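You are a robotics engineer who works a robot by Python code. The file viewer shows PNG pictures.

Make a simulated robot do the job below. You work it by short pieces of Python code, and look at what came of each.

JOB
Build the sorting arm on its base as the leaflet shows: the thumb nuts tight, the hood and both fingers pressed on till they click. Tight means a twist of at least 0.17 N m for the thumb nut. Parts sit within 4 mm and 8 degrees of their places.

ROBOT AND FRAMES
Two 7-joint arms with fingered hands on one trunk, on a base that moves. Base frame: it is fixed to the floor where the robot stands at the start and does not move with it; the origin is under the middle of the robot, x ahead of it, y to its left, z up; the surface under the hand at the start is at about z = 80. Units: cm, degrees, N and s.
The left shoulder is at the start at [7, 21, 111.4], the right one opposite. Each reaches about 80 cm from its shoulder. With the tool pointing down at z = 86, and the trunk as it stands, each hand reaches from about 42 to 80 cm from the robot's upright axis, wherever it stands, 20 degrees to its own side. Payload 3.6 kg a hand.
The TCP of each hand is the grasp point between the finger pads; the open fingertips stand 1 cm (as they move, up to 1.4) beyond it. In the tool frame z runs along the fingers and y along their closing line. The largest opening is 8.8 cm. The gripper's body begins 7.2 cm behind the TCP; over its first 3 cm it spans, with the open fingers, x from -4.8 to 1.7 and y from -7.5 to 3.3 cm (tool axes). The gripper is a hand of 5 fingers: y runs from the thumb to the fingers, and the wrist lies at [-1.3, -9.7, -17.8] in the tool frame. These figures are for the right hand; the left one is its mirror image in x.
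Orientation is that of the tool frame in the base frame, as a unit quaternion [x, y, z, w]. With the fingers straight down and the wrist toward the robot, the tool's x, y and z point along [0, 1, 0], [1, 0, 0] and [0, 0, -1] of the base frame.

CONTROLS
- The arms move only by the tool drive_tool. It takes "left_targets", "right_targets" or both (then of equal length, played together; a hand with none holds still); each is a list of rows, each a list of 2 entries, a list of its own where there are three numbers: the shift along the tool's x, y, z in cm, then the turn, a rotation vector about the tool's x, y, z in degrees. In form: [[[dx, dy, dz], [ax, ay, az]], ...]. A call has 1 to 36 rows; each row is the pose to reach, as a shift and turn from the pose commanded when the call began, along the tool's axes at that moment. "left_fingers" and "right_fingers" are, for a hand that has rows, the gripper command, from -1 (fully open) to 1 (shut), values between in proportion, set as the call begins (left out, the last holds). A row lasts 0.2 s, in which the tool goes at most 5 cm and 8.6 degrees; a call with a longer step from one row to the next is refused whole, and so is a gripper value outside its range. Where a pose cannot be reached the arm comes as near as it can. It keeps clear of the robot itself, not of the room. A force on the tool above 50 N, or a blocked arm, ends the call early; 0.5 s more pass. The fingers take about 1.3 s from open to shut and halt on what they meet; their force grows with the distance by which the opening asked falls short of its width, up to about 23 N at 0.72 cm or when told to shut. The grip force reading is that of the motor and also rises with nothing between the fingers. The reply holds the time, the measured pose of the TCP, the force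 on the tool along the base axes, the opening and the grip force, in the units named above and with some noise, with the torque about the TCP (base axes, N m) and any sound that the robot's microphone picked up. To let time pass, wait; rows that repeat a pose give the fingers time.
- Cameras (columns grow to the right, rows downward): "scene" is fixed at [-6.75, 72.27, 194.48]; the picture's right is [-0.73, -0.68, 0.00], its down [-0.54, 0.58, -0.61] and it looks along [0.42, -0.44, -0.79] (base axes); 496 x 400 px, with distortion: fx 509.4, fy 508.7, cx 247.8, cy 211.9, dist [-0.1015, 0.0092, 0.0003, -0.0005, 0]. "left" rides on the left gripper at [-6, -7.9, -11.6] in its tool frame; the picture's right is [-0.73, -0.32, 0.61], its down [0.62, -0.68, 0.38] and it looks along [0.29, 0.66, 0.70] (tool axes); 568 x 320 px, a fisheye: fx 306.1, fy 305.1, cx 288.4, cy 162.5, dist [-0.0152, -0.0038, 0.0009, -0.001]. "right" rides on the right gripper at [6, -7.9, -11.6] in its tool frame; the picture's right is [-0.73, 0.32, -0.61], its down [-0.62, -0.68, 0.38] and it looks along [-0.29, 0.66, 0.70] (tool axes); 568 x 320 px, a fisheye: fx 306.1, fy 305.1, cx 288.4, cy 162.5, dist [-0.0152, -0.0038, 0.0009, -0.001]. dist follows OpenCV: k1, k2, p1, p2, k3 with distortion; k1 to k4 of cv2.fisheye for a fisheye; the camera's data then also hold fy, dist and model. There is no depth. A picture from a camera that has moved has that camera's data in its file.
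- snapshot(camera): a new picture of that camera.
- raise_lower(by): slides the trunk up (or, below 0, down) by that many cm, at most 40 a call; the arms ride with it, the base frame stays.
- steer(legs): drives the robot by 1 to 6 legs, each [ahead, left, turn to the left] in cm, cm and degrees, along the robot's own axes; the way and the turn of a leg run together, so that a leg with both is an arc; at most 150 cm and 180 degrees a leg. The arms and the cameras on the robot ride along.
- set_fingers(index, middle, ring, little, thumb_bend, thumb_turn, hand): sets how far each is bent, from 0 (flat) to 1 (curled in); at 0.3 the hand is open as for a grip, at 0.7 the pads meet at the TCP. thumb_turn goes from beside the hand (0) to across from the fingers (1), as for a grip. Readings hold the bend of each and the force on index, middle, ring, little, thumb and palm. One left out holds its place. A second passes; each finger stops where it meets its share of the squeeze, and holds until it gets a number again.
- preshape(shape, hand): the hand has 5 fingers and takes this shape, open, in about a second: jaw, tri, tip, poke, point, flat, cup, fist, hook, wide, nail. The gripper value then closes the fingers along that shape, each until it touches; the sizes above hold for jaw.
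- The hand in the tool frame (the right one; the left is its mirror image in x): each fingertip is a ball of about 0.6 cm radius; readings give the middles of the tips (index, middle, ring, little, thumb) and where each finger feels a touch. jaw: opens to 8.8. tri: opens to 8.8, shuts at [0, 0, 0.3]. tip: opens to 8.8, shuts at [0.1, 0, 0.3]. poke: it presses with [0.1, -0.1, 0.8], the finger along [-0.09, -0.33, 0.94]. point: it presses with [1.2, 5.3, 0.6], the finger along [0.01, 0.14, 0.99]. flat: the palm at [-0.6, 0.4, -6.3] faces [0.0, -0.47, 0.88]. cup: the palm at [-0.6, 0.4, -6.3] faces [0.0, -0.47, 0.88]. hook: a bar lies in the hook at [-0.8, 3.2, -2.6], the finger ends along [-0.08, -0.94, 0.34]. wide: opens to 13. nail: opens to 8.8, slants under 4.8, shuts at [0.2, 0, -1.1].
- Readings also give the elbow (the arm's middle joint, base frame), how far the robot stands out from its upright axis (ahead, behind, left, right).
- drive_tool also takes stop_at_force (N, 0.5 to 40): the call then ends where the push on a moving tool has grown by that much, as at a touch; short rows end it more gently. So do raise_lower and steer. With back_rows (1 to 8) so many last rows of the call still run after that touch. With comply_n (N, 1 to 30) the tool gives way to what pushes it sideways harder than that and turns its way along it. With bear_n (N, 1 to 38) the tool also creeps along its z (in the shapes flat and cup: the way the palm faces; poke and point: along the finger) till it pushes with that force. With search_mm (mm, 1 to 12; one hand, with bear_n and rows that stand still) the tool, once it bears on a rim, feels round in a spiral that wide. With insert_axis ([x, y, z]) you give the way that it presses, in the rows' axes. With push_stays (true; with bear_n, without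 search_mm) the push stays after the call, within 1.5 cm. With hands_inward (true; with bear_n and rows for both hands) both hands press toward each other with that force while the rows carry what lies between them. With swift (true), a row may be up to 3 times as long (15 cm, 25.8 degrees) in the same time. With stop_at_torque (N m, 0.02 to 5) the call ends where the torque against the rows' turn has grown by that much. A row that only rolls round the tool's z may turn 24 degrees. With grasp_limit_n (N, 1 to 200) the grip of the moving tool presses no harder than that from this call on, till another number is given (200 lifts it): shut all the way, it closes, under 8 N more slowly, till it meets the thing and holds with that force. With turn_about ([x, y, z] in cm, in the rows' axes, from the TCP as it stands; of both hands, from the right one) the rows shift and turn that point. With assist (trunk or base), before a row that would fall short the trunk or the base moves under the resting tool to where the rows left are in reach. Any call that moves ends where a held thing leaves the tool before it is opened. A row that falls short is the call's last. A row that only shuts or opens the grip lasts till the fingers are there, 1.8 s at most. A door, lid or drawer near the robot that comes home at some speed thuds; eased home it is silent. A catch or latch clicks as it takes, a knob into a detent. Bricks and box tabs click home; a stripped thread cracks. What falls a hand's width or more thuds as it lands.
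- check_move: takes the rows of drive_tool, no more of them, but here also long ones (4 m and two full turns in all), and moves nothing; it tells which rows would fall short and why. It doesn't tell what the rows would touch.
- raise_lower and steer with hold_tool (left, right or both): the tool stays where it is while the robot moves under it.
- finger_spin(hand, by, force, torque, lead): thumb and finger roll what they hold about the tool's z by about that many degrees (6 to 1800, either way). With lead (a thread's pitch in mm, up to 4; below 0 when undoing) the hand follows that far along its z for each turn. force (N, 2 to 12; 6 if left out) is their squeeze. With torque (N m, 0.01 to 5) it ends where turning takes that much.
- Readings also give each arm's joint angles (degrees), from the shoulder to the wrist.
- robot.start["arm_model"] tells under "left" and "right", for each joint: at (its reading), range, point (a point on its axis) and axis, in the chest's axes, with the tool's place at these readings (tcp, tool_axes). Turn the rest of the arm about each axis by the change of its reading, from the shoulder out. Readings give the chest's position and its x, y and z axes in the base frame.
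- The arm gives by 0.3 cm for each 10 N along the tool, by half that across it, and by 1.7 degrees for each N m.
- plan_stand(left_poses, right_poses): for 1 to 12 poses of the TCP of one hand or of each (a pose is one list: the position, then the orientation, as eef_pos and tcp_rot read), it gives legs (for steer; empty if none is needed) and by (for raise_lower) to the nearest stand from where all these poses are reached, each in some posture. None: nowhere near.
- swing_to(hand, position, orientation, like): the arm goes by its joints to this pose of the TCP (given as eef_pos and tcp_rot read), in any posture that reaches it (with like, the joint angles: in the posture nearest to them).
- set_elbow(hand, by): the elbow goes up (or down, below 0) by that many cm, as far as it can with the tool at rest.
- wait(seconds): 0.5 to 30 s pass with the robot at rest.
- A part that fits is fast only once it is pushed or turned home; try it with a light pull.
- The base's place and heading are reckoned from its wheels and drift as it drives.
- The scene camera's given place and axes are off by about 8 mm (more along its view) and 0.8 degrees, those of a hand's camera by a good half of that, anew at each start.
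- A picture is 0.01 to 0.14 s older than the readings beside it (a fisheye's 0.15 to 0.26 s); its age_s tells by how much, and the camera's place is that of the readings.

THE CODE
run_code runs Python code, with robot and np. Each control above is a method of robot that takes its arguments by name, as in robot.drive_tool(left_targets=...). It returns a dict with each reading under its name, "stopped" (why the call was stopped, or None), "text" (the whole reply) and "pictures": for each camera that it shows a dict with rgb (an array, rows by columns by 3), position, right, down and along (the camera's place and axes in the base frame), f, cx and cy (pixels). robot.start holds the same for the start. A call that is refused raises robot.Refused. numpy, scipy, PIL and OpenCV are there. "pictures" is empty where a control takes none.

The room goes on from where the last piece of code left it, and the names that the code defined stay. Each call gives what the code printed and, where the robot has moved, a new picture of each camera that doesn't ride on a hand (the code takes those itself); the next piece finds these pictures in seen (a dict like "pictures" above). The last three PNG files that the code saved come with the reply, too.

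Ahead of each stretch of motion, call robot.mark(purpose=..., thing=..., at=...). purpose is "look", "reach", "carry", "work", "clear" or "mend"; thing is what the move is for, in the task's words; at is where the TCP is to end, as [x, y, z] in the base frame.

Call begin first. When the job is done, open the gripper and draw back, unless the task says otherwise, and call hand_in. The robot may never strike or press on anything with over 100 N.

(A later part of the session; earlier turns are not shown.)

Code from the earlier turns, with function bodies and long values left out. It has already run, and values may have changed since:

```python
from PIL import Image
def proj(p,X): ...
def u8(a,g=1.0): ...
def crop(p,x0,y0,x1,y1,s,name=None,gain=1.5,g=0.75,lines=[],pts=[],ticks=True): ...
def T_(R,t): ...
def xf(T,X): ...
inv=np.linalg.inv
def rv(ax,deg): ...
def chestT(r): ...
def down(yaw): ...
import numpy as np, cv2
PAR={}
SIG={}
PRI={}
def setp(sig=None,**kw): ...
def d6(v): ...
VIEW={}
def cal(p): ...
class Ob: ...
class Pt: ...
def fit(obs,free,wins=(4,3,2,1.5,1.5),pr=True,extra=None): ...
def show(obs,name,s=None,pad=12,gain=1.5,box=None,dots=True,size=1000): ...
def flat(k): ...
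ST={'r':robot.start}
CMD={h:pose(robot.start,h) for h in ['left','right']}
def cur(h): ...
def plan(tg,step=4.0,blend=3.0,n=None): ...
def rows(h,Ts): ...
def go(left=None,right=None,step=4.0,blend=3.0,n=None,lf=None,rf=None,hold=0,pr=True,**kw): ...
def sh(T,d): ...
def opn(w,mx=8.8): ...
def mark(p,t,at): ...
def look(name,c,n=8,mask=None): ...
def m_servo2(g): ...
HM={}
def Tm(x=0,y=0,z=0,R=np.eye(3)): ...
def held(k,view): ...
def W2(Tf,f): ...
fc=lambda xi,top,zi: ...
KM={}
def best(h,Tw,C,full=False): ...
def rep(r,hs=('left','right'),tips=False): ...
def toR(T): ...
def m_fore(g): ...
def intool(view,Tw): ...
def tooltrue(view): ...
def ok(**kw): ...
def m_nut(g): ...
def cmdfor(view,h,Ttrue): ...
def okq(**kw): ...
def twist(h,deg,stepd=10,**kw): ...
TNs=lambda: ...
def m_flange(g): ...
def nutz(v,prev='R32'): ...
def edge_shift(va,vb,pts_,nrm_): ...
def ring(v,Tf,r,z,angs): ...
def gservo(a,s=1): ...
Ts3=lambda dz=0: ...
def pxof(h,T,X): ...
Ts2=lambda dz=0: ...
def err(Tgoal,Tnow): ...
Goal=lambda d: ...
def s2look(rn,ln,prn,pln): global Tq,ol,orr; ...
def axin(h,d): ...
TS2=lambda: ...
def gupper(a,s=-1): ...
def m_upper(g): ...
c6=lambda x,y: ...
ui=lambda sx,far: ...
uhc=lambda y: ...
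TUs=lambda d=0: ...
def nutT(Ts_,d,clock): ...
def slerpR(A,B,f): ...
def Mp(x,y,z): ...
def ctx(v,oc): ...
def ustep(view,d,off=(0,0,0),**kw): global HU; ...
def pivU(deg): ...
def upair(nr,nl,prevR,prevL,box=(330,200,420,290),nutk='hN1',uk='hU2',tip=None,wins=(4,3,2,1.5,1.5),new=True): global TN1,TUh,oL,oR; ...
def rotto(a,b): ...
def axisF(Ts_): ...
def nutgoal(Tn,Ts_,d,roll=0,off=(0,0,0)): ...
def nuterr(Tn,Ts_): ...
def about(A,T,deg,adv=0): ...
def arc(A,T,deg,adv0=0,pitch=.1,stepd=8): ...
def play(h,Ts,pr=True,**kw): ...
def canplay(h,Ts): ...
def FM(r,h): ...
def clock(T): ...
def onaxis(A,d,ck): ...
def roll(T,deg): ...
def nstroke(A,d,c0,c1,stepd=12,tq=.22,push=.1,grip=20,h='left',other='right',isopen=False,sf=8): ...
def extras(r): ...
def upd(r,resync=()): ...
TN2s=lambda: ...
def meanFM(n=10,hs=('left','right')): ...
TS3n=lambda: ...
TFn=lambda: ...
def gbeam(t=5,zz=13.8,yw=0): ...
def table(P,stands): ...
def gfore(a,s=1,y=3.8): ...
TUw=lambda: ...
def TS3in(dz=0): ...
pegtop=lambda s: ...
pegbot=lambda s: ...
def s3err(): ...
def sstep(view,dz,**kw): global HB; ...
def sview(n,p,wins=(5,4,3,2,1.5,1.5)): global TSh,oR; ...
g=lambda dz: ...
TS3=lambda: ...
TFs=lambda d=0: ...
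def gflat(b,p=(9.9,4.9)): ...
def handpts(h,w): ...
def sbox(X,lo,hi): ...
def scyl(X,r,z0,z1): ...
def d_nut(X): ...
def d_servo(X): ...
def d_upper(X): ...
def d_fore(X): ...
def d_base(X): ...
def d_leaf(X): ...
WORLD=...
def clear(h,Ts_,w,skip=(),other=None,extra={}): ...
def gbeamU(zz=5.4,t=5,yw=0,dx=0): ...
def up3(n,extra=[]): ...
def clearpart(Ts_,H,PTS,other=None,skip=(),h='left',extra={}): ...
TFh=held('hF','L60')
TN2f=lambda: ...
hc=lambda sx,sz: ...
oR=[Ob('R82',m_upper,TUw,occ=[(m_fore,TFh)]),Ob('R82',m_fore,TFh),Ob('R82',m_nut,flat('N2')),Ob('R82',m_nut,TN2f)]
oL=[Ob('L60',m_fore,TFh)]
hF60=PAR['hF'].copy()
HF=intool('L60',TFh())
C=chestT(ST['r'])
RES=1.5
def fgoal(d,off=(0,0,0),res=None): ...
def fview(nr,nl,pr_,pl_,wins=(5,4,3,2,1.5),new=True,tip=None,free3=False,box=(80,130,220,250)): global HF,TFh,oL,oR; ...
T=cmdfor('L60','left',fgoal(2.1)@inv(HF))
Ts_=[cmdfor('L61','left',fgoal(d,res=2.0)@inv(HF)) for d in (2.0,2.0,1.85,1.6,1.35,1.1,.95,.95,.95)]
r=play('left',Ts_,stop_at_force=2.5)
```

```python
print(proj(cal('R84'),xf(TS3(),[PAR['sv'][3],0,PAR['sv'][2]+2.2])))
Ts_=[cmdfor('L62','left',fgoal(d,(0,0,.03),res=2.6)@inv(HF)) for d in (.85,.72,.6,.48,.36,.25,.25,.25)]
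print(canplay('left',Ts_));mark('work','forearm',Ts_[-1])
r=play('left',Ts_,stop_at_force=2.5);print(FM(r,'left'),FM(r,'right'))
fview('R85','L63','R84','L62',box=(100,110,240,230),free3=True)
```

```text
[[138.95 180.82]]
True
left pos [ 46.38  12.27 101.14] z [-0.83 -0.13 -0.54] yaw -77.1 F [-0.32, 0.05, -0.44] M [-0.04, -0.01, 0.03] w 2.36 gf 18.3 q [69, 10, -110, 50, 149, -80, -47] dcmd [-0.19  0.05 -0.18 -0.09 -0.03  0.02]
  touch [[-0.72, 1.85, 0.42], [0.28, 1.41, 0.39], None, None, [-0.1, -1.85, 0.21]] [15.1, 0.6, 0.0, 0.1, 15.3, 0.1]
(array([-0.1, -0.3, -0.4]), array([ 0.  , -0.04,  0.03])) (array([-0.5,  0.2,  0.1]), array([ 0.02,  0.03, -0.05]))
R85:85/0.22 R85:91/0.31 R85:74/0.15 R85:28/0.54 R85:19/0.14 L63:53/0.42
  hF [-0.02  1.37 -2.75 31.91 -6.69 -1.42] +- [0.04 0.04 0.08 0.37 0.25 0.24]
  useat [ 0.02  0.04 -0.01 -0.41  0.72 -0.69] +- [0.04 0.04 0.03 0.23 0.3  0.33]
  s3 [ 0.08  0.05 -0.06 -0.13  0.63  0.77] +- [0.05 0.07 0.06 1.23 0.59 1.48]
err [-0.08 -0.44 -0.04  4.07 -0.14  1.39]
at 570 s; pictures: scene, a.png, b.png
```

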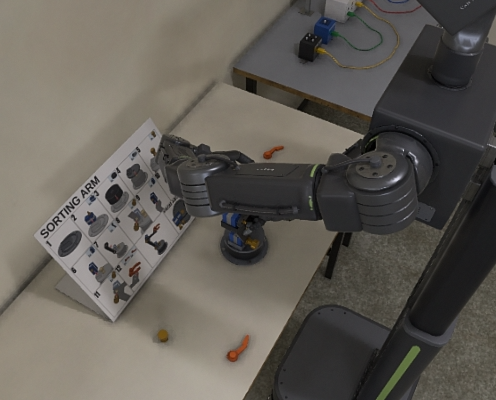

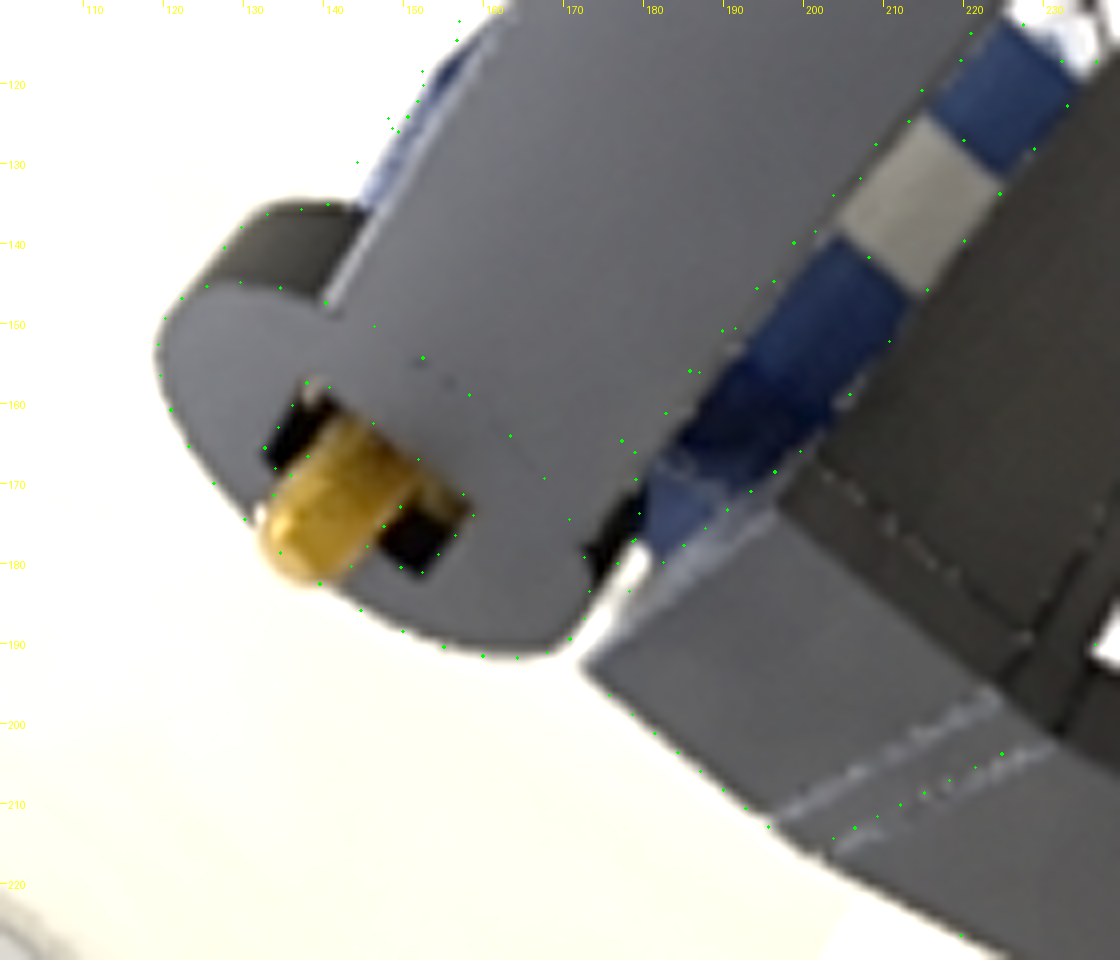

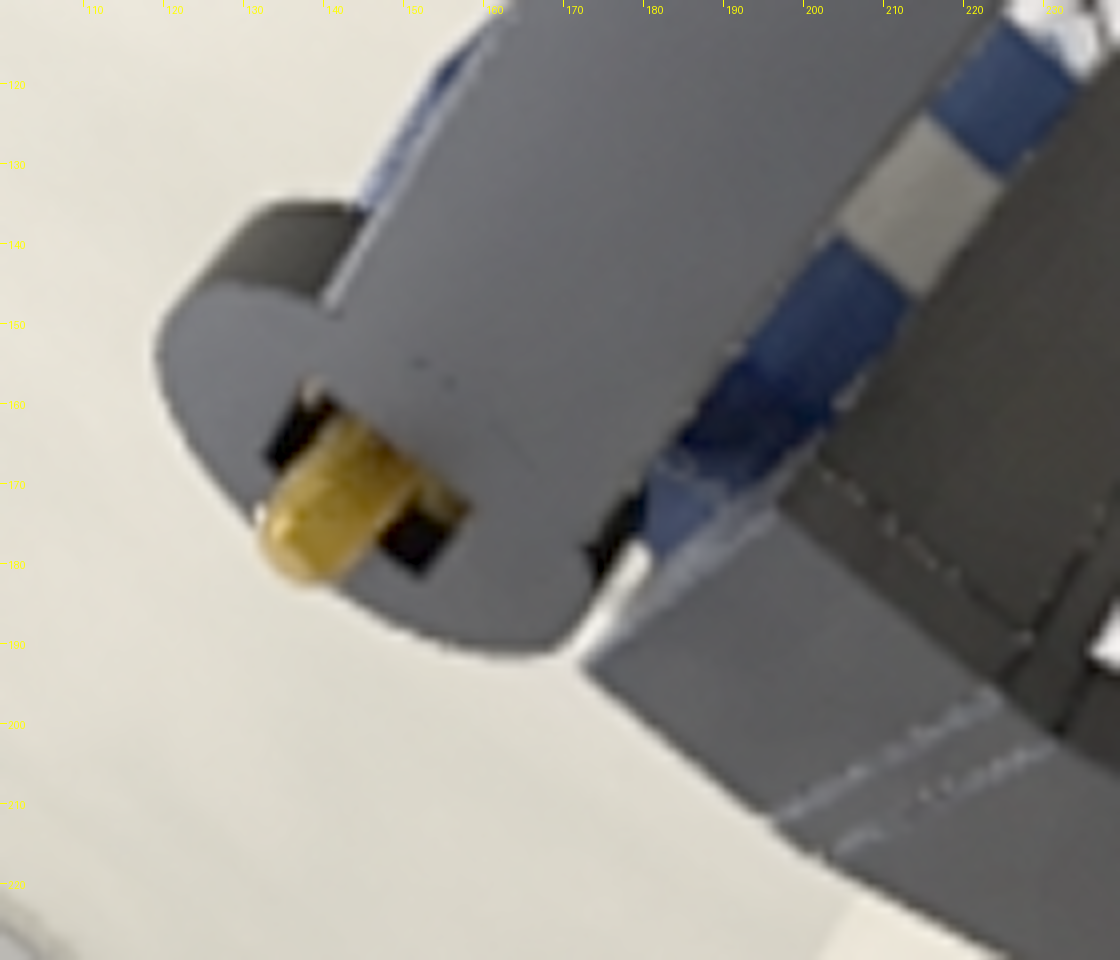

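```python
Ts_=[cmdfor('L63','left',fgoal(d,(-.03,0,-.02),res=2.5)@inv(HF)) for d in (.35,.22,.1,0,-.1,-.2,-.2,-.2)]
print(canplay('left',Ts_),xf(inv(Tm()),Ts_[-1][:3,3])-xf(inv(Tm()),CMD['left'][:3,3]))
r=play('left',Ts_,stop_at_force=2.5);print(FM(r,'left'),FM(r,'right'))
fview('R86','L64','R85','L63',box=(100,110,240,230),free3=True)
```

```text
left hand would fall short: row 3, 4, 5, 6, 7, 8 (row 3: joint 5, 6 at its end (1 is at the shoulder); short by 0.3 cm and 0.0 degrees; the last pose is in reach with the trunk moved by -5.0 cm; with assist the robot looks for a place from which the rows are i [ 0.14  0.38 -0.1 ]
left pos [ 46.23  12.15 101.07] z [-0.85 -0.11 -0.51] yaw -78.4 F [-0.1, 0.1, -0.7] M [-0.04, -0.05, 0.04] w 2.36 gf 18.0 q [73, 6, -124, 47, 164, -80, -52] dcmd [-0.51  0.01  0.29 -0.28 -0.19 -0.22]
  touch [[-0.77, 1.83, 0.43], [0.33, 1.41, 0.54], None, None, [-0.08, -1.83, 0.22]] [14.8, 0.8, 0.0, 0.0, 15.2, 0.0]
  extra {'left hand out of reach, approached as far as the arm can': 'row 3 (row 3: joint 5, 6 at its end (1 is at the shoulder); short by 0.3 cm and 0.0 degrees)'}
(array([-0.1, -0.1, -0.7]), array([ 0.04, -0.05,  0.04])) (array([-0.2,  1.2,  0.1]), array([ 0.02, -0.01,  0.01]))
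R86:87/0.28 R86:85/0.35 R86:73/0.16 R86:27/0.51 R86:20/0.31 L64:58/0.43
  hF [ 0.    1.69 -2.93 32.5  -7.09 -2.82] +- [0.04 0.04 0.08 0.36 0.25 0.25]
  useat [-0.02  0.04 -0.03 -0.45  1.   -0.68] +- [0.04 0.04 0.03 0.23 0.31 0.33]
  s3 [ 0.05  0.07 -0.05 -0.09  0.3   0.81] +- [0.05 0.08 0.07 1.34 0.63 1.51]
err [-0.06 -0.36 -0.04  2.63 -0.7  -0.97]
at 571 s; pictures: scene, a.png, b.png
```

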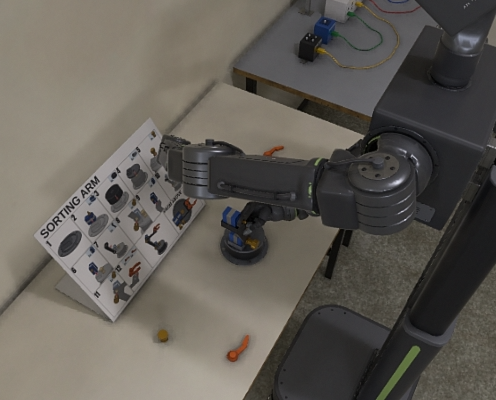

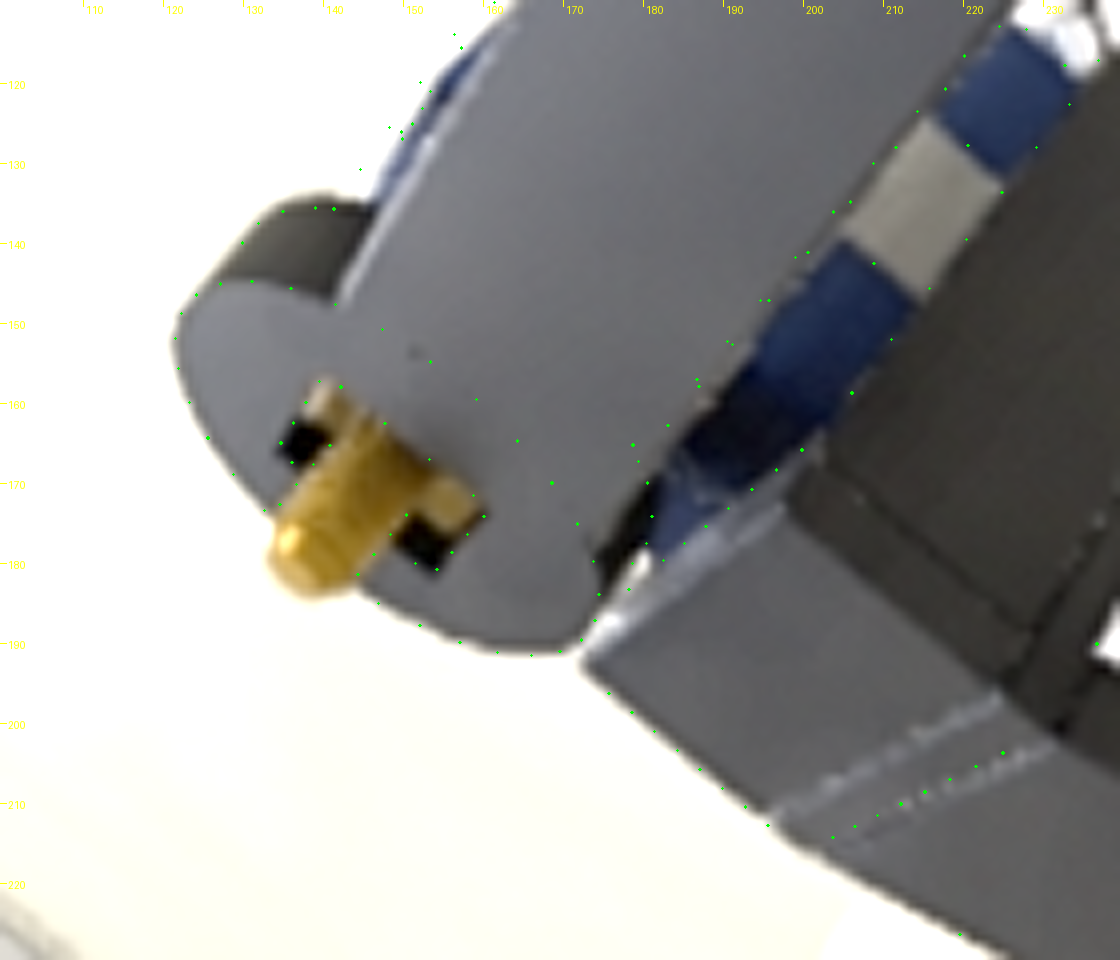

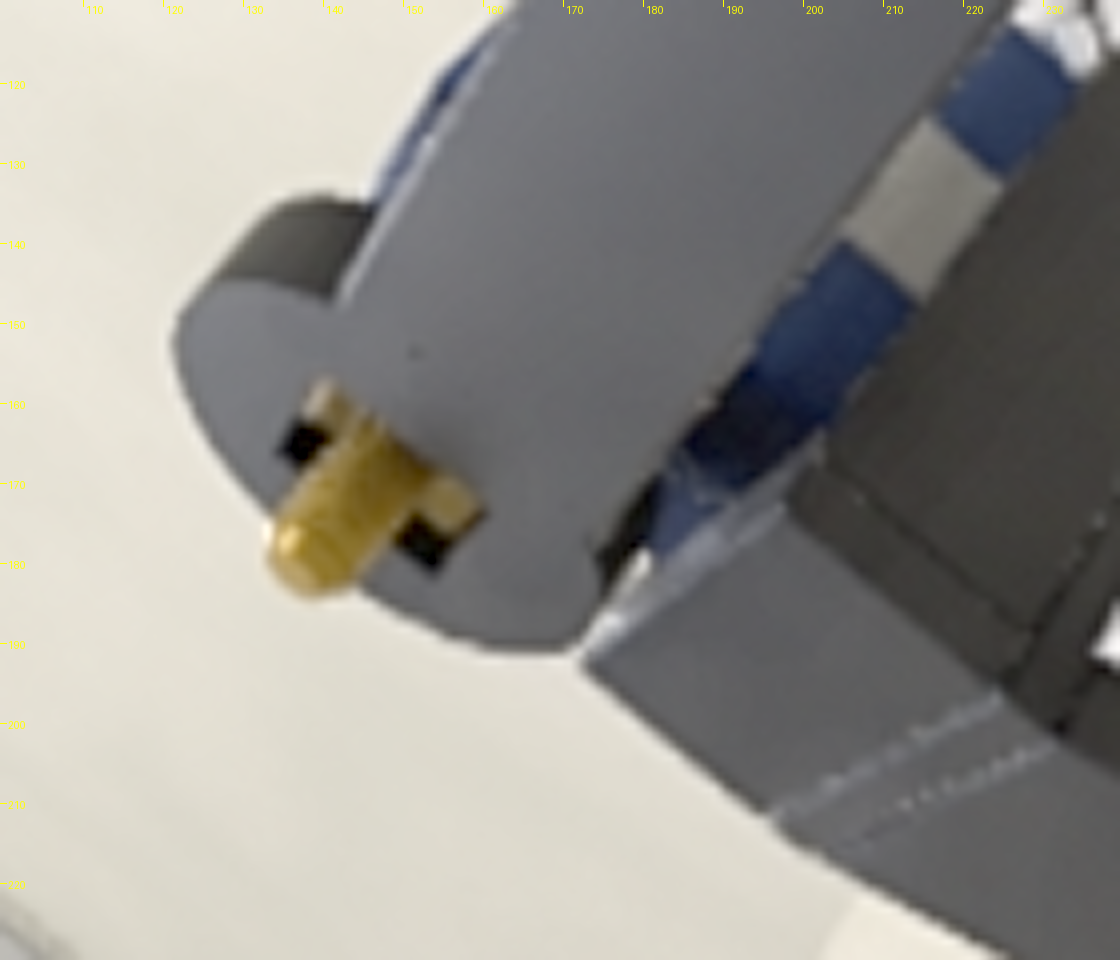

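```python
CMD['left']=cur('left')
PAR['s3']=PAR['s3']+np.array([0,0,.12,0,0,0]);print(err(TFs(0),TFh()))
def fpush(dy,tilt,yaw=0):
    F=TFh();G=T_(rv(Tm()[:3,2],yaw)@rv(Tm()[:3,0],tilt)@F[:3,:3],F[:3,3]+Tm()[:3,1]*dy);return cmdfor('L64','left',G@inv(HF))
for tilt in (1.5,2.2,3):
    Ts_=[fpush(.42*s,tilt*min(1,2*s)) for s in (.15,.3,.45,.6,.8,1,1,1)];v=canplay('left',Ts_);print(tilt,v)
    if v is True: break
if v is True:
    r=play('left',Ts_,stop_at_force=2.5);print(FM(r,'left'),FM(r,'right'))
    fview('R87','L65','R86','L64',box=(100,110,240,230),free3=True)
```

```text
[-0.06 -0.24 -0.04  2.63 -0.7  -0.97]
1.5 True
left pos [ 46.5   12.26 101.03] z [-0.83 -0.11 -0.54] yaw -78.1 F [-0.82, 0.0, -0.94] M [0.01, -0.01, 0.02] w 2.36 gf 17.8 q [72, 8, -118, 49, 157, -80, -50] dcmd [ 0.05 -0.03  0.17 -0.18  0.45  0.04]
  touch [[-0.74, 1.94, 0.37], None, None, None, [-0.14, -1.87, 0.17]] [15.0, 0.5, 0.0, 0.0, 15.3, 0.0]
(array([-0.2, -0.8, -0.9]), array([0.01, 0.01, 0.02])) (array([0.2, 0.4, 0.6]), array([-0.  , -0.01,  0.01]))
R87:88/0.23 R87:86/0.32 R87:73/0.16 R87:26/0.45 R87:21/0.24 L65:56/0.41
  hF [ 0.02  1.48 -2.92 31.84 -6.97 -1.93] +- [0.04 0.04 0.08 0.37 0.25 0.25]
  useat [ 0.    0.03 -0.02 -0.49  1.01 -0.74] +- [0.04 0.04 0.03 0.24 0.31 0.33]
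  s3 [ 0.06  0.06 -0.06  0.15  0.9   0.63] +- [0.05 0.07 0.07 1.35 0.6  1.48]
err [-0.07 -0.26 -0.06  4.52 -0.7  -0.14]
at 572 s; pictures: scene, a.png, b.png
```

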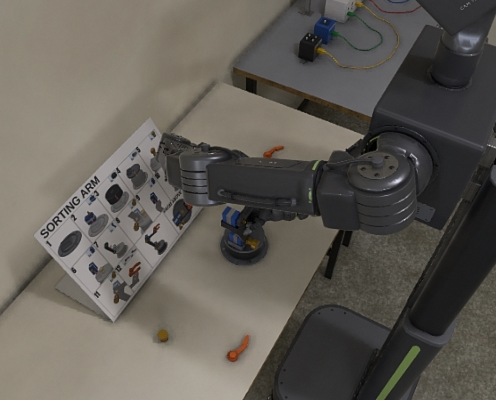

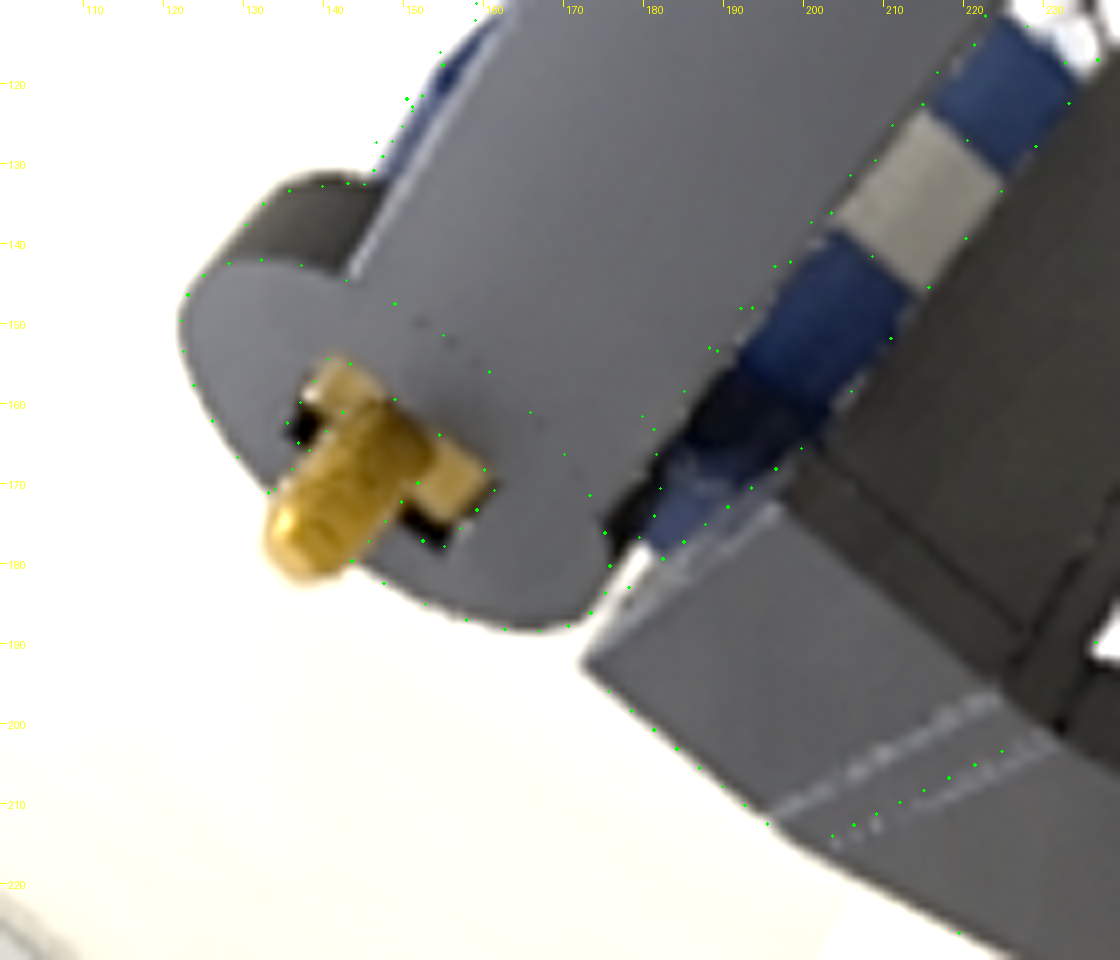

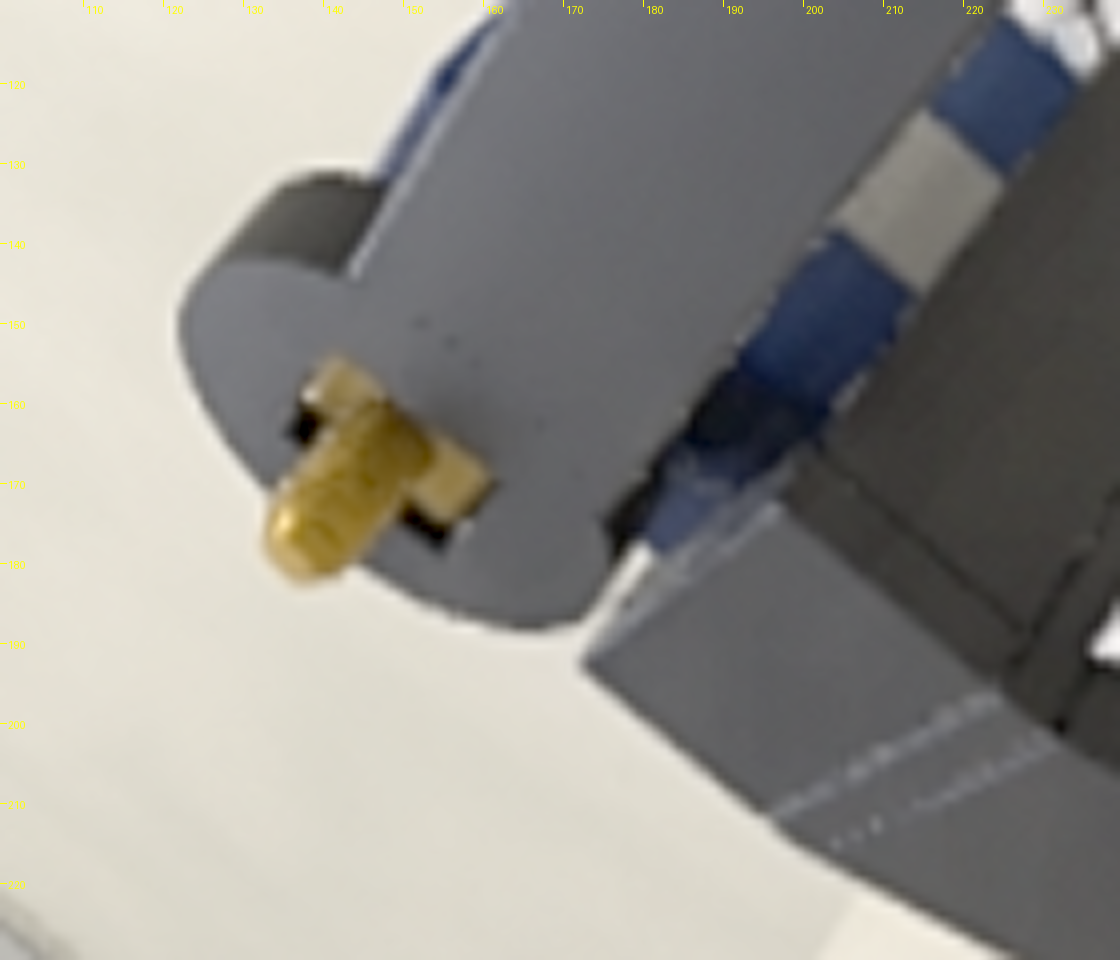

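```python
def fpush(dy,tilt,yaw=0,view='L65'):
    F=TFh();G=T_(rv(Tm()[:3,2],yaw)@rv(Tm()[:3,0],tilt)@F[:3,:3],F[:3,3]+Tm()[:3,1]*dy);return cmdfor(view,'left',G@inv(HF))
ss=(.2,.4,.6,.8,1,1,1);Rh0=CMD['right'].copy()
TL_=[fpush(.2*s,0,-.6*s) for s in ss];TR_=[sh(Rh0,-Tm()[:3,1]*.15*s) for s in ss];v=canplay('left',TL_);print(v)
if v is True:
    r=upd(robot.drive_tool(left_targets=rows('left',TL_),right_targets=rows('right',TR_),stop_at_force=3));CMD['left']=TL_[-1];CMD['right']=TR_[-1];rep(r);print(FM(r,'left'),FM(r,'right'))
    fview('R88','L66','R87','L65',box=(100,110,240,230),free3=True)
```

```text
True
left pos [ 46.7   12.36 100.95] z [-0.84 -0.11 -0.54] yaw -78.7 F [-1.43, 0.25, -1.55] M [-0.05, 0.02, 0.12] w 2.37 gf 17.7 q [74, 6, -124, 47, 162, -80, -53] dcmd [ 0.2  -0.11  0.11 -0.18  0.2   0.1 ]
  touch [[-0.71, 1.92, 0.45], [0.28, 1.94, -0.52], None, None, [-0.26, -1.87, 0.11]] [14.8, 0.4, 0.0, 0.1, 15.6, 0.0]
right pos [41.32 20.55 93.87] z [-0.18  0.98 -0.04] yaw 10.6 F [1.83, -0.24, 0.28] M [0.0, -0.04, -0.05] w 0.12 gf 9.3 q [11, 21, -71, 78, 46, 28, 65] dcmd [-0.04  0.15  0.   -0.07  0.07 -0.27]
  touch [[0.63, 0.33, 0.38], [-0.67, 0.35, 0.41], None, None, [0.12, -0.42, 0.27]] [4.2, 6.1, 0.0, 0.0, 8.4, 0.0]
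(array([-0.6, -1.3, -1.6]), array([-0.03, -0.04,  0.12])) (array([0.7, 1.7, 0.3]), array([ 0.04, -0.01, -0.05]))
R88:86/0.22 R88:42/0.42 R88:73/0.19 R88:27/0.37 R88:23/0.67 L66:58/0.26
  hF [ 0.15  1.09 -3.03 29.2  -6.9  -0.81] +- [0.04 0.04 0.08 0.49 0.28 0.29]
  useat [ 0.04 -0.06  0.04  0.    1.4  -0.73] +- [0.04 0.04 0.03 0.24 0.33 0.33]
  s3 [ 0.08  0.02 -0.03 -1.45 -2.86  1.35] +- [0.07 0.08 0.07 1.35 0.86 1.59]
err [ 0.02 -0.02  0.1  -2.26  0.05  2.12]
at 574 s; pictures: scene, a.png, b.png
```

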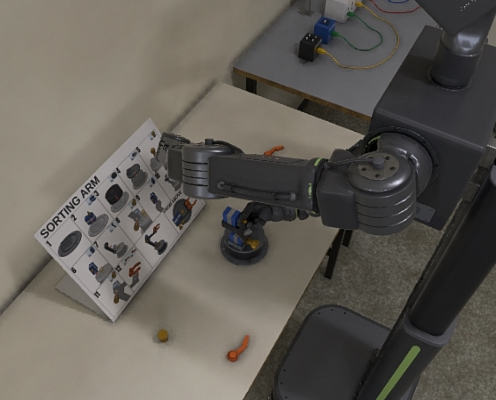

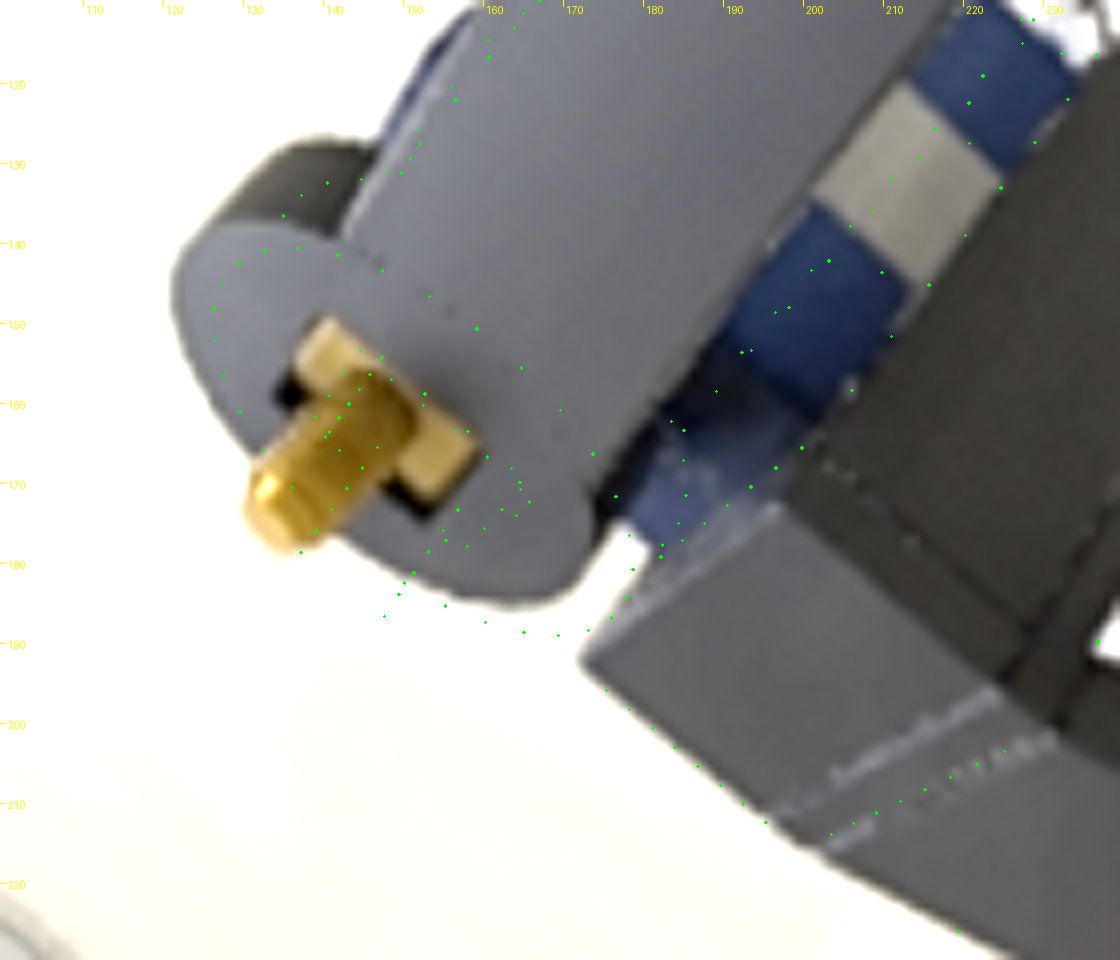

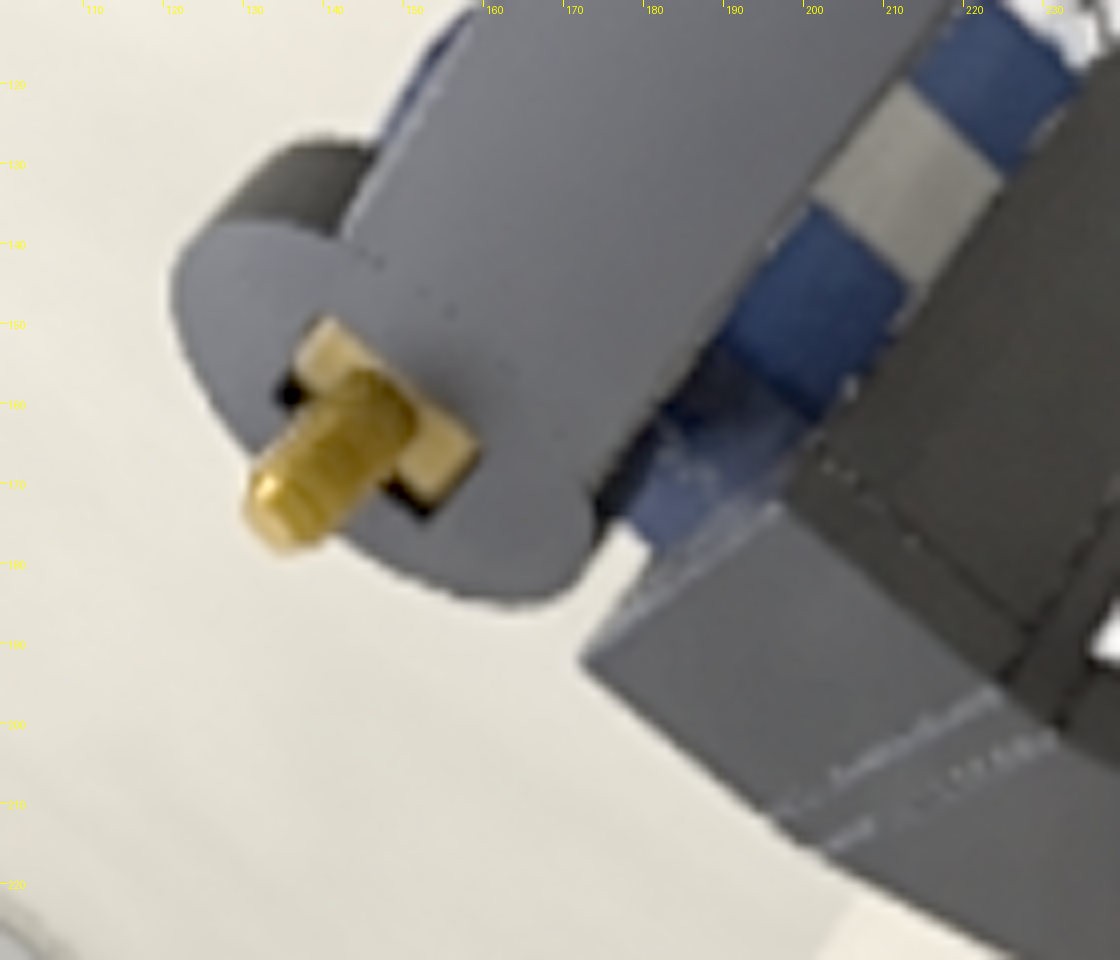

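```python
PAR['hF']=np.array([0.1,1.2,-3.0,30,-6.9,-1.2])
hub=xf(CMD['left']@inv(tooltrue('L66')),TFh()[:3,3]);L1_=CMD['left'].copy();Rh1=CMD['right'].copy()
def droop(deg,dy=0):
    R=rv(Tm()[:3,1],deg);return sh(T_(R,hub-R@hub)@L1_,Tm()[:3,1]*dy)
ss=(.15,.35,.55,.75,.9,1,1,1)
TL_=[droop(2.5*s,-.15*s) for s in ss];TR_=[sh(Rh1,Tm()[:3,1]*.13*s) for s in ss];v=canplay('left',TL_);print(v)
if v is True:
    mark('clear','forearm',TL_[-1])
    r=upd(robot.drive_tool(left_targets=rows('left',TL_),right_targets=rows('right',TR_),stop_at_force=4));CMD['left']=TL_[-1];CMD['right']=TR_[-1];rep(r);print(FM(r,'left'),FM(r,'right'))
    look('R89','right',mask=HM['rightB']);crop(VIEW['R89'],100,110,240,230,8,'a.png',gain=1.6,g=.6)
```

```text
True
left pos [ 46.4   12.3  100.64] z [-0.84 -0.08 -0.53] yaw -78.8 F [-0.64, -0.33, -0.77] M [-0.02, -0.01, 0.09] w 2.37 gf 17.9 q [73, 6, -122, 47, 159, -80, -50] dcmd [-0.03 -0.15  0.15 -0.13  0.33  0.23]
  touch [[-0.72, 1.97, 0.42], [0.21, 2.03, -0.59], None, None, [-0.13, -1.91, 0.27]] [15.1, 0.4, 0.1, 0.0, 15.0, 0.1]
right pos [41.15 20.52 93.84] z [-0.18  0.98 -0.04] yaw 10.6 F [0.34, 0.36, 0.68] M [0.0, -0.01, -0.03] w 0.12 gf 9.6 q [11, 21, -71, 78, 46, 28, 65] dcmd [-0.07 -0.15 -0.   -0.07  0.07 -0.27]
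  touch [[0.7, 0.32, 0.34], [-0.67, 0.34, 0.35], None, None, [0.09, -0.38, 0.32]] [3.7, 5.3, 0.0, 0.0, 8.8, 0.0]
(array([ 0.2, -0.7, -0.8]), array([ 0.01, -0.02,  0.09])) (array([-0.3,  0.4,  0.7]), array([ 0.01, -0.  , -0.03]))
at 576 s; pictures: scene, a.png
```

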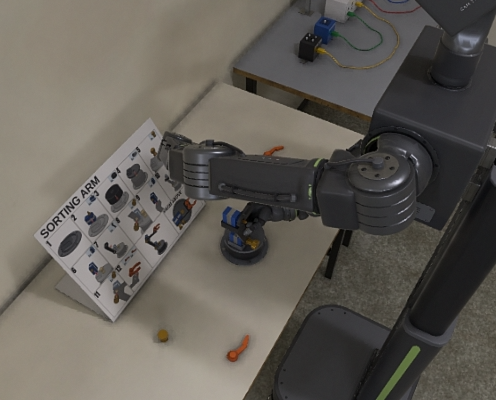

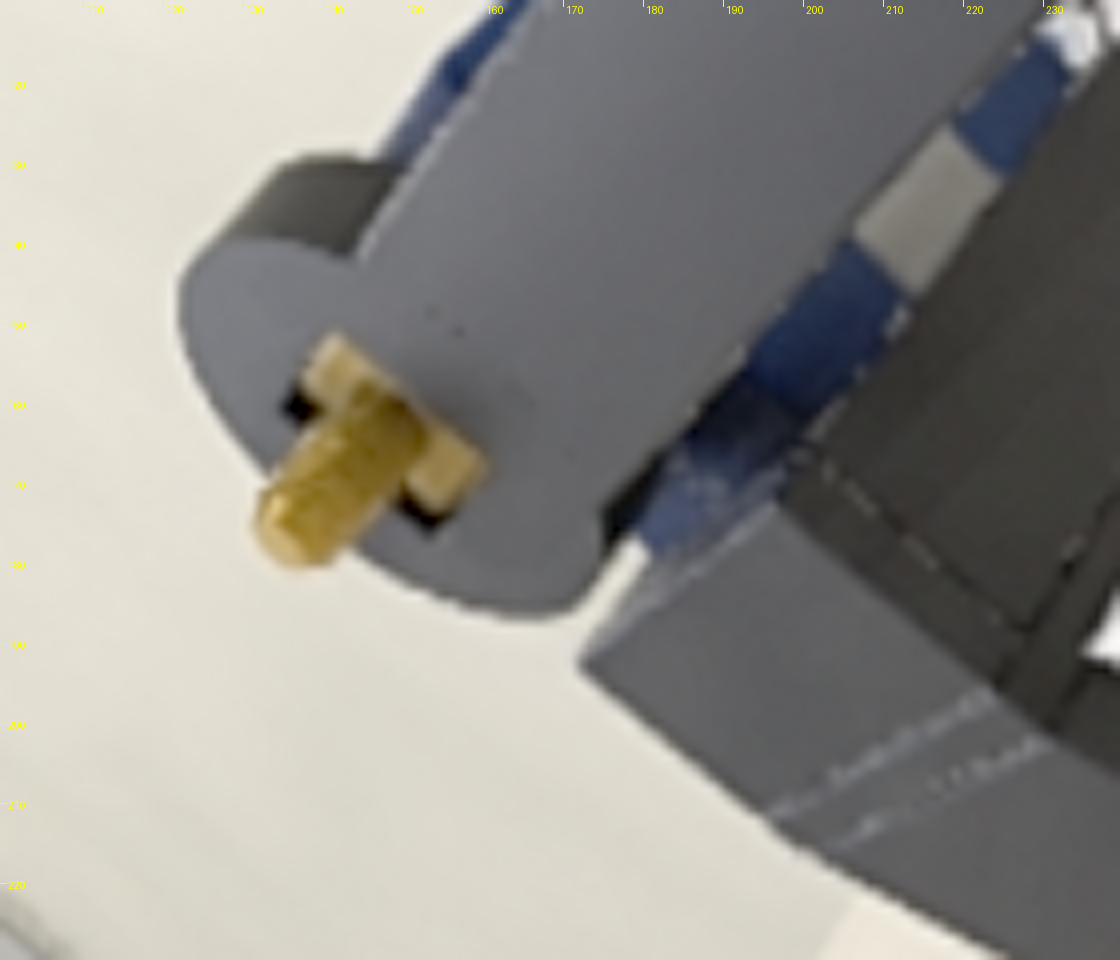

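```python
r=upd(robot.drive_tool(left_targets=[[[0,0,0],[0,0,0]]],left_fingers=opn(6.2)),['left']);rep(r);print(FM(r,'right'))
look('R90','right',mask=HM['rightB']);look('L67','left',mask=HM['leftO'])
Image.fromarray(u8(VIEW['R90']['rgb']*1.8,.7)).resize((1136,640),Image.BICUBIC).save('a.png');Image.fromarray(u8(VIEW['L67']['rgb']*1.8,.7)).resize((1136,640),Image.BICUBIC).save('b.png')
crop(VIEW['R90'],100,110,240,230,6,'c.png',gain=1.6,g=.6)
C=chestT(ST['r']);print([(y,int(best('left',toR(T_(down(y),[40.4,49.1,82.8])),C))) for y in range(-150,31,15)])
```

```text
left pos [ 46.42  12.3  100.66] z [-0.84 -0.08 -0.53] yaw -78.9 F [-0.11, 0.13, -0.24] M [0.02, 0.02, 0.03] w 6.13 gf 0.1 q [73, 6, -122, 47, 159, -80, -50] dcmd [-0. -0.  0.  0.  0.  0.]
right pos [41.13 20.5  93.85] z [-0.18  0.98 -0.04] yaw 10.6 F [0.02, -0.33, -0.08] M [0.0, -0.03, -0.01] w 0.12 gf 8.6 q [11, 21, -71, 78, 46, 27, 65] dcmd [-0.06 -0.17 -0.02 -0.07  0.07 -0.27]
  touch [[0.77, 0.27, 0.27], [-0.7, 0.31, 0.39], None, None, [0.05, -0.31, 0.28]] [3.8, 5.4, 0.0, 0.0, 9.3, 0.1]
(array([ 0.3, -0.1, -0.1]), array([ 0.03, -0.01, -0.01]))
[(-150, -99), (-135, -99), (-120, -99), (-105, -99), (-90, 15), (-75, 26), (-60, 37), (-45, 48), (-30, 61), (-15, 66), (0, 63), (15, 57), (30, 44)]
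at 578 s; pictures: scene, a.png, b.png, c.png
```

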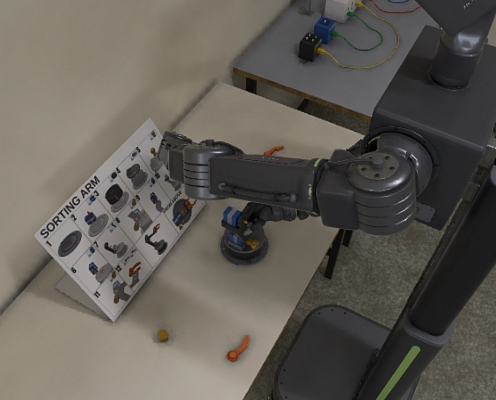

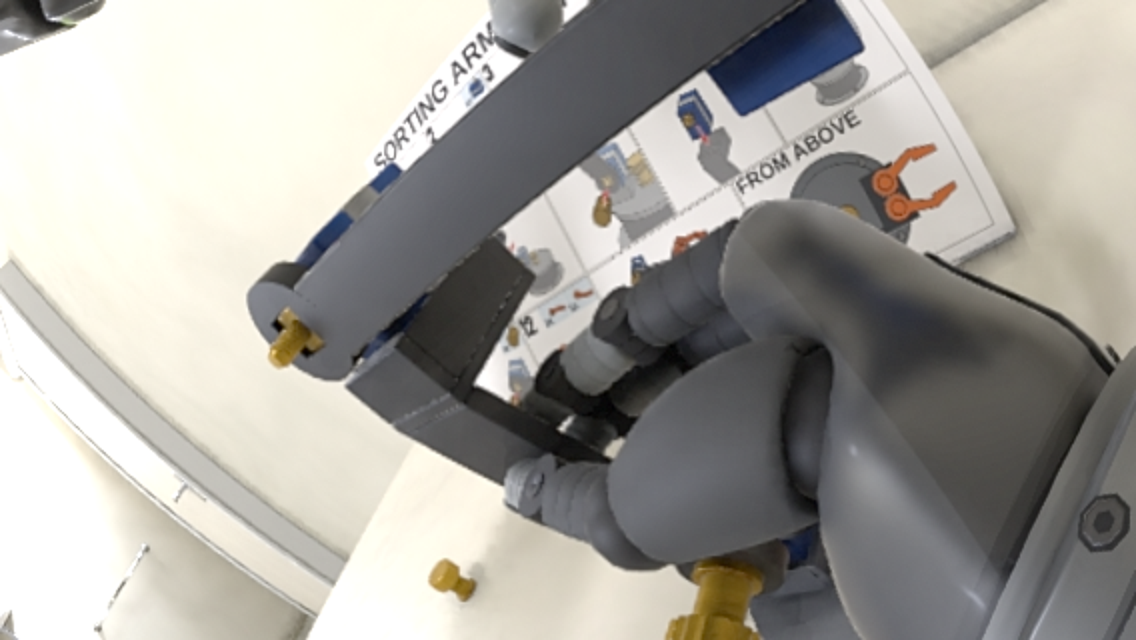

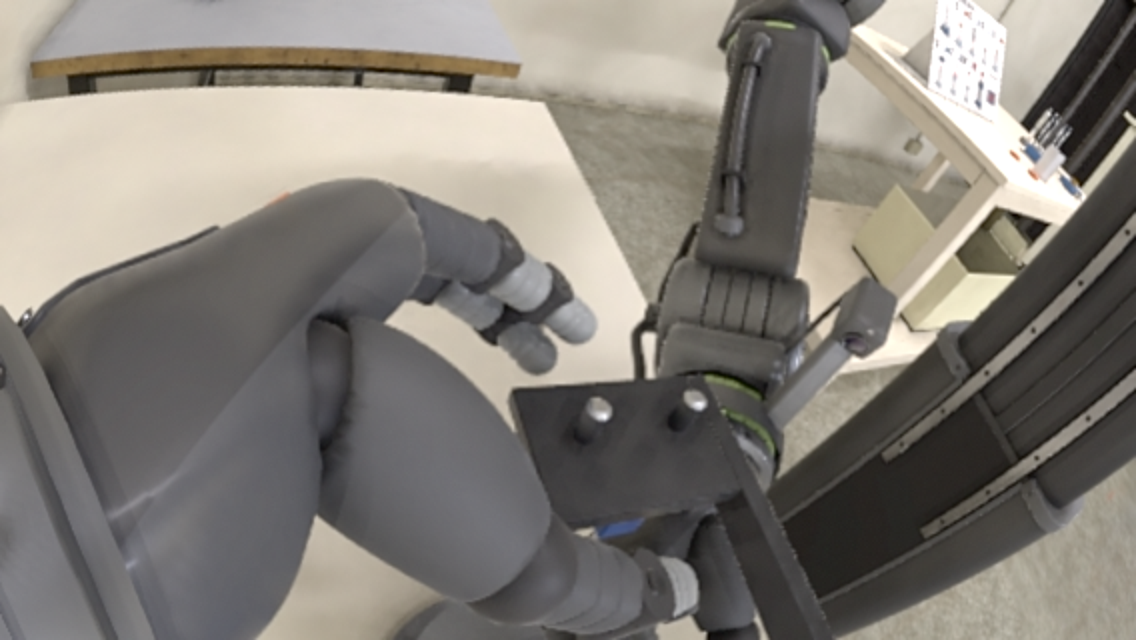

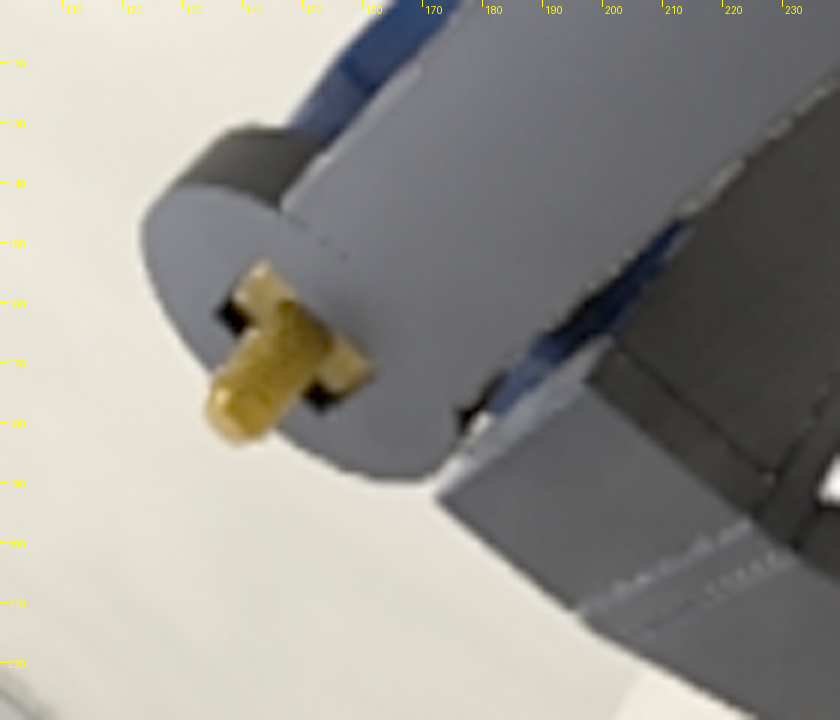

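```python
PAR['s3']=np.array([0.06,0.05,0.0,0,0,0]);setp([.1,.1,.1,2.5,2.5,2.5],s3=PAR['s3'].copy())
setp([.08,.12,.08,4,4,4],fseat=np.array([0,-.1,0,0,3,0.]));TFw=lambda:TFs(0)@d6(PAR['fseat'])
for n,p in (('R90','R87'),('L67','L66')): PAR['v_'+n]=PAR['v_'+p].copy();PRI['v_'+n]=PAR['v_'+p].copy()
SIG['v_R90']=np.array([.08,.08,.08,.15,.15,.15])
oR=[Ob('R90',m_upper,TUw,occ=[(m_fore,TFw),(m_servo2,TS3)]),Ob('R90',m_fore,TFw,occ=[(m_servo2,TS3)]),Ob('R90',m_nut,flat('N2')),Ob('R90',m_nut,TN2f),Ob('R90',m_servo2,TS3,occ=[(m_fore,TFw),(m_upper,TUw)])]
oL=[Ob('L67',m_fore,TFw)]
pts=[Pt('L67',W2(TFw,pegtop(-1)),(347.3,199.7)),Pt('L67',W2(TFw,pegtop(1)),(299,204)),Pt('L67',W2(TFw,fc(1,1,1)),(256,194.5)),Pt('R90',W2(TFw,hc(1,1)),(143,152.5)),Pt('R90',W2(TFw,hc(1,-1)),(161.5,171)),Pt('R90',W2(TFw,hc(-1,1)),(135,161.5)),Pt('R90',lambda:xf(TS3(),[PAR['sv'][3],0,PAR['sv'][2]+2.25]),(136.7,179.5))]
fit(pts,['fseat','s3'],wins=(3,3));fit(oR+oL+pts[:2]+pts[-1:],['fseat','s3','useat','v_R90','v_L67'],wins=(4,3,2,1.5))
print('forearm vs nominal',err(Tm(-6.12,-2.8,20.1),TFw()),'peg tops',[np.round(xf(inv(Tm()),W2(TFw,pegtop(s))()),2) for s in (-1,1)])
show(oR,'a.png',box=(100,0,440,260),s=3,gain=2.2)
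WORLD['fore']=(d_fore,TFw)
L0_=CMD['left'];GN=toR(T_(down(-35),[PAR['N2'][0],PAR['N2'][1],PAR['zt'][0]+2.6]));preN=sh(GN,[0,0,4])
w1=sh(T_(rv(Tm()[:3,0],8)@L0_[:3,:3],L0_[:3,3]),[0,0,4]);w2=T_(slerpR(L0_,preN,.45),Mp(-6,1,29));w3=T_(slerpR(L0_,preN,.85),Mp(-25,2.5,22));w4=sh(preN,[0,0,5])
LW=[w1,w2,w3,w4,preN];pl=plan({'left':LW},4,2.5);print(len(pl['left']),clear('left',pl['left'],6.2,other=(CMD['right'],.6)),okq(left=LW,blend=2.5))
```

```text
L67:2/0.66 L67:2/0.65 L67:2/1.06 R90:2/0.34 R90:2/0.53 R90:2/0.69 R90:2/0.19
  fseat [-0.08 -0.22  0.03  3.69  5.32  0.57] +- [0.07 0.04 0.03 1.17 2.09 1.31]
  s3 [ 0.1   0.08 -0.13 -0.31  2.26 -0.56] +- [0.09 0.09 0.04 1.28 0.92 2.08]
R90:73/0.24 R90:69/0.46 R90:73/0.14 R90:25/0.52 R90:27/0.36 L67:66/0.72 L67:2/0.48 L67:2/0.20 R90:2/0.14
  fseat [-0.09 -0.25 -0.04  0.61  4.93  0.57] +- [0.07 0.04 0.02 0.61 1.44 1.26]
  s3 [ 0.22  0.07 -0.1  -0.77  0.65  0.8 ] +- [0.05 0.09 0.05 1.28 0.51 1.44]
  useat [ 0.04 -0.01 -0.1   0.02  1.64 -0.53] +- [0.05 0.05 0.04 0.27 0.35 0.36]
forearm vs nominal [ 0.08 -0.31  0.2   0.08  5.77 -1.75] peg tops [array([ 5.48, -1.78, 21.23]), array([ 5.56,  0.96, 21.23])]
17 {'fore': (0.7, 0, [0.8, 3.7, 0.3])} True
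at 578 s; pictures: scene, a.png
```

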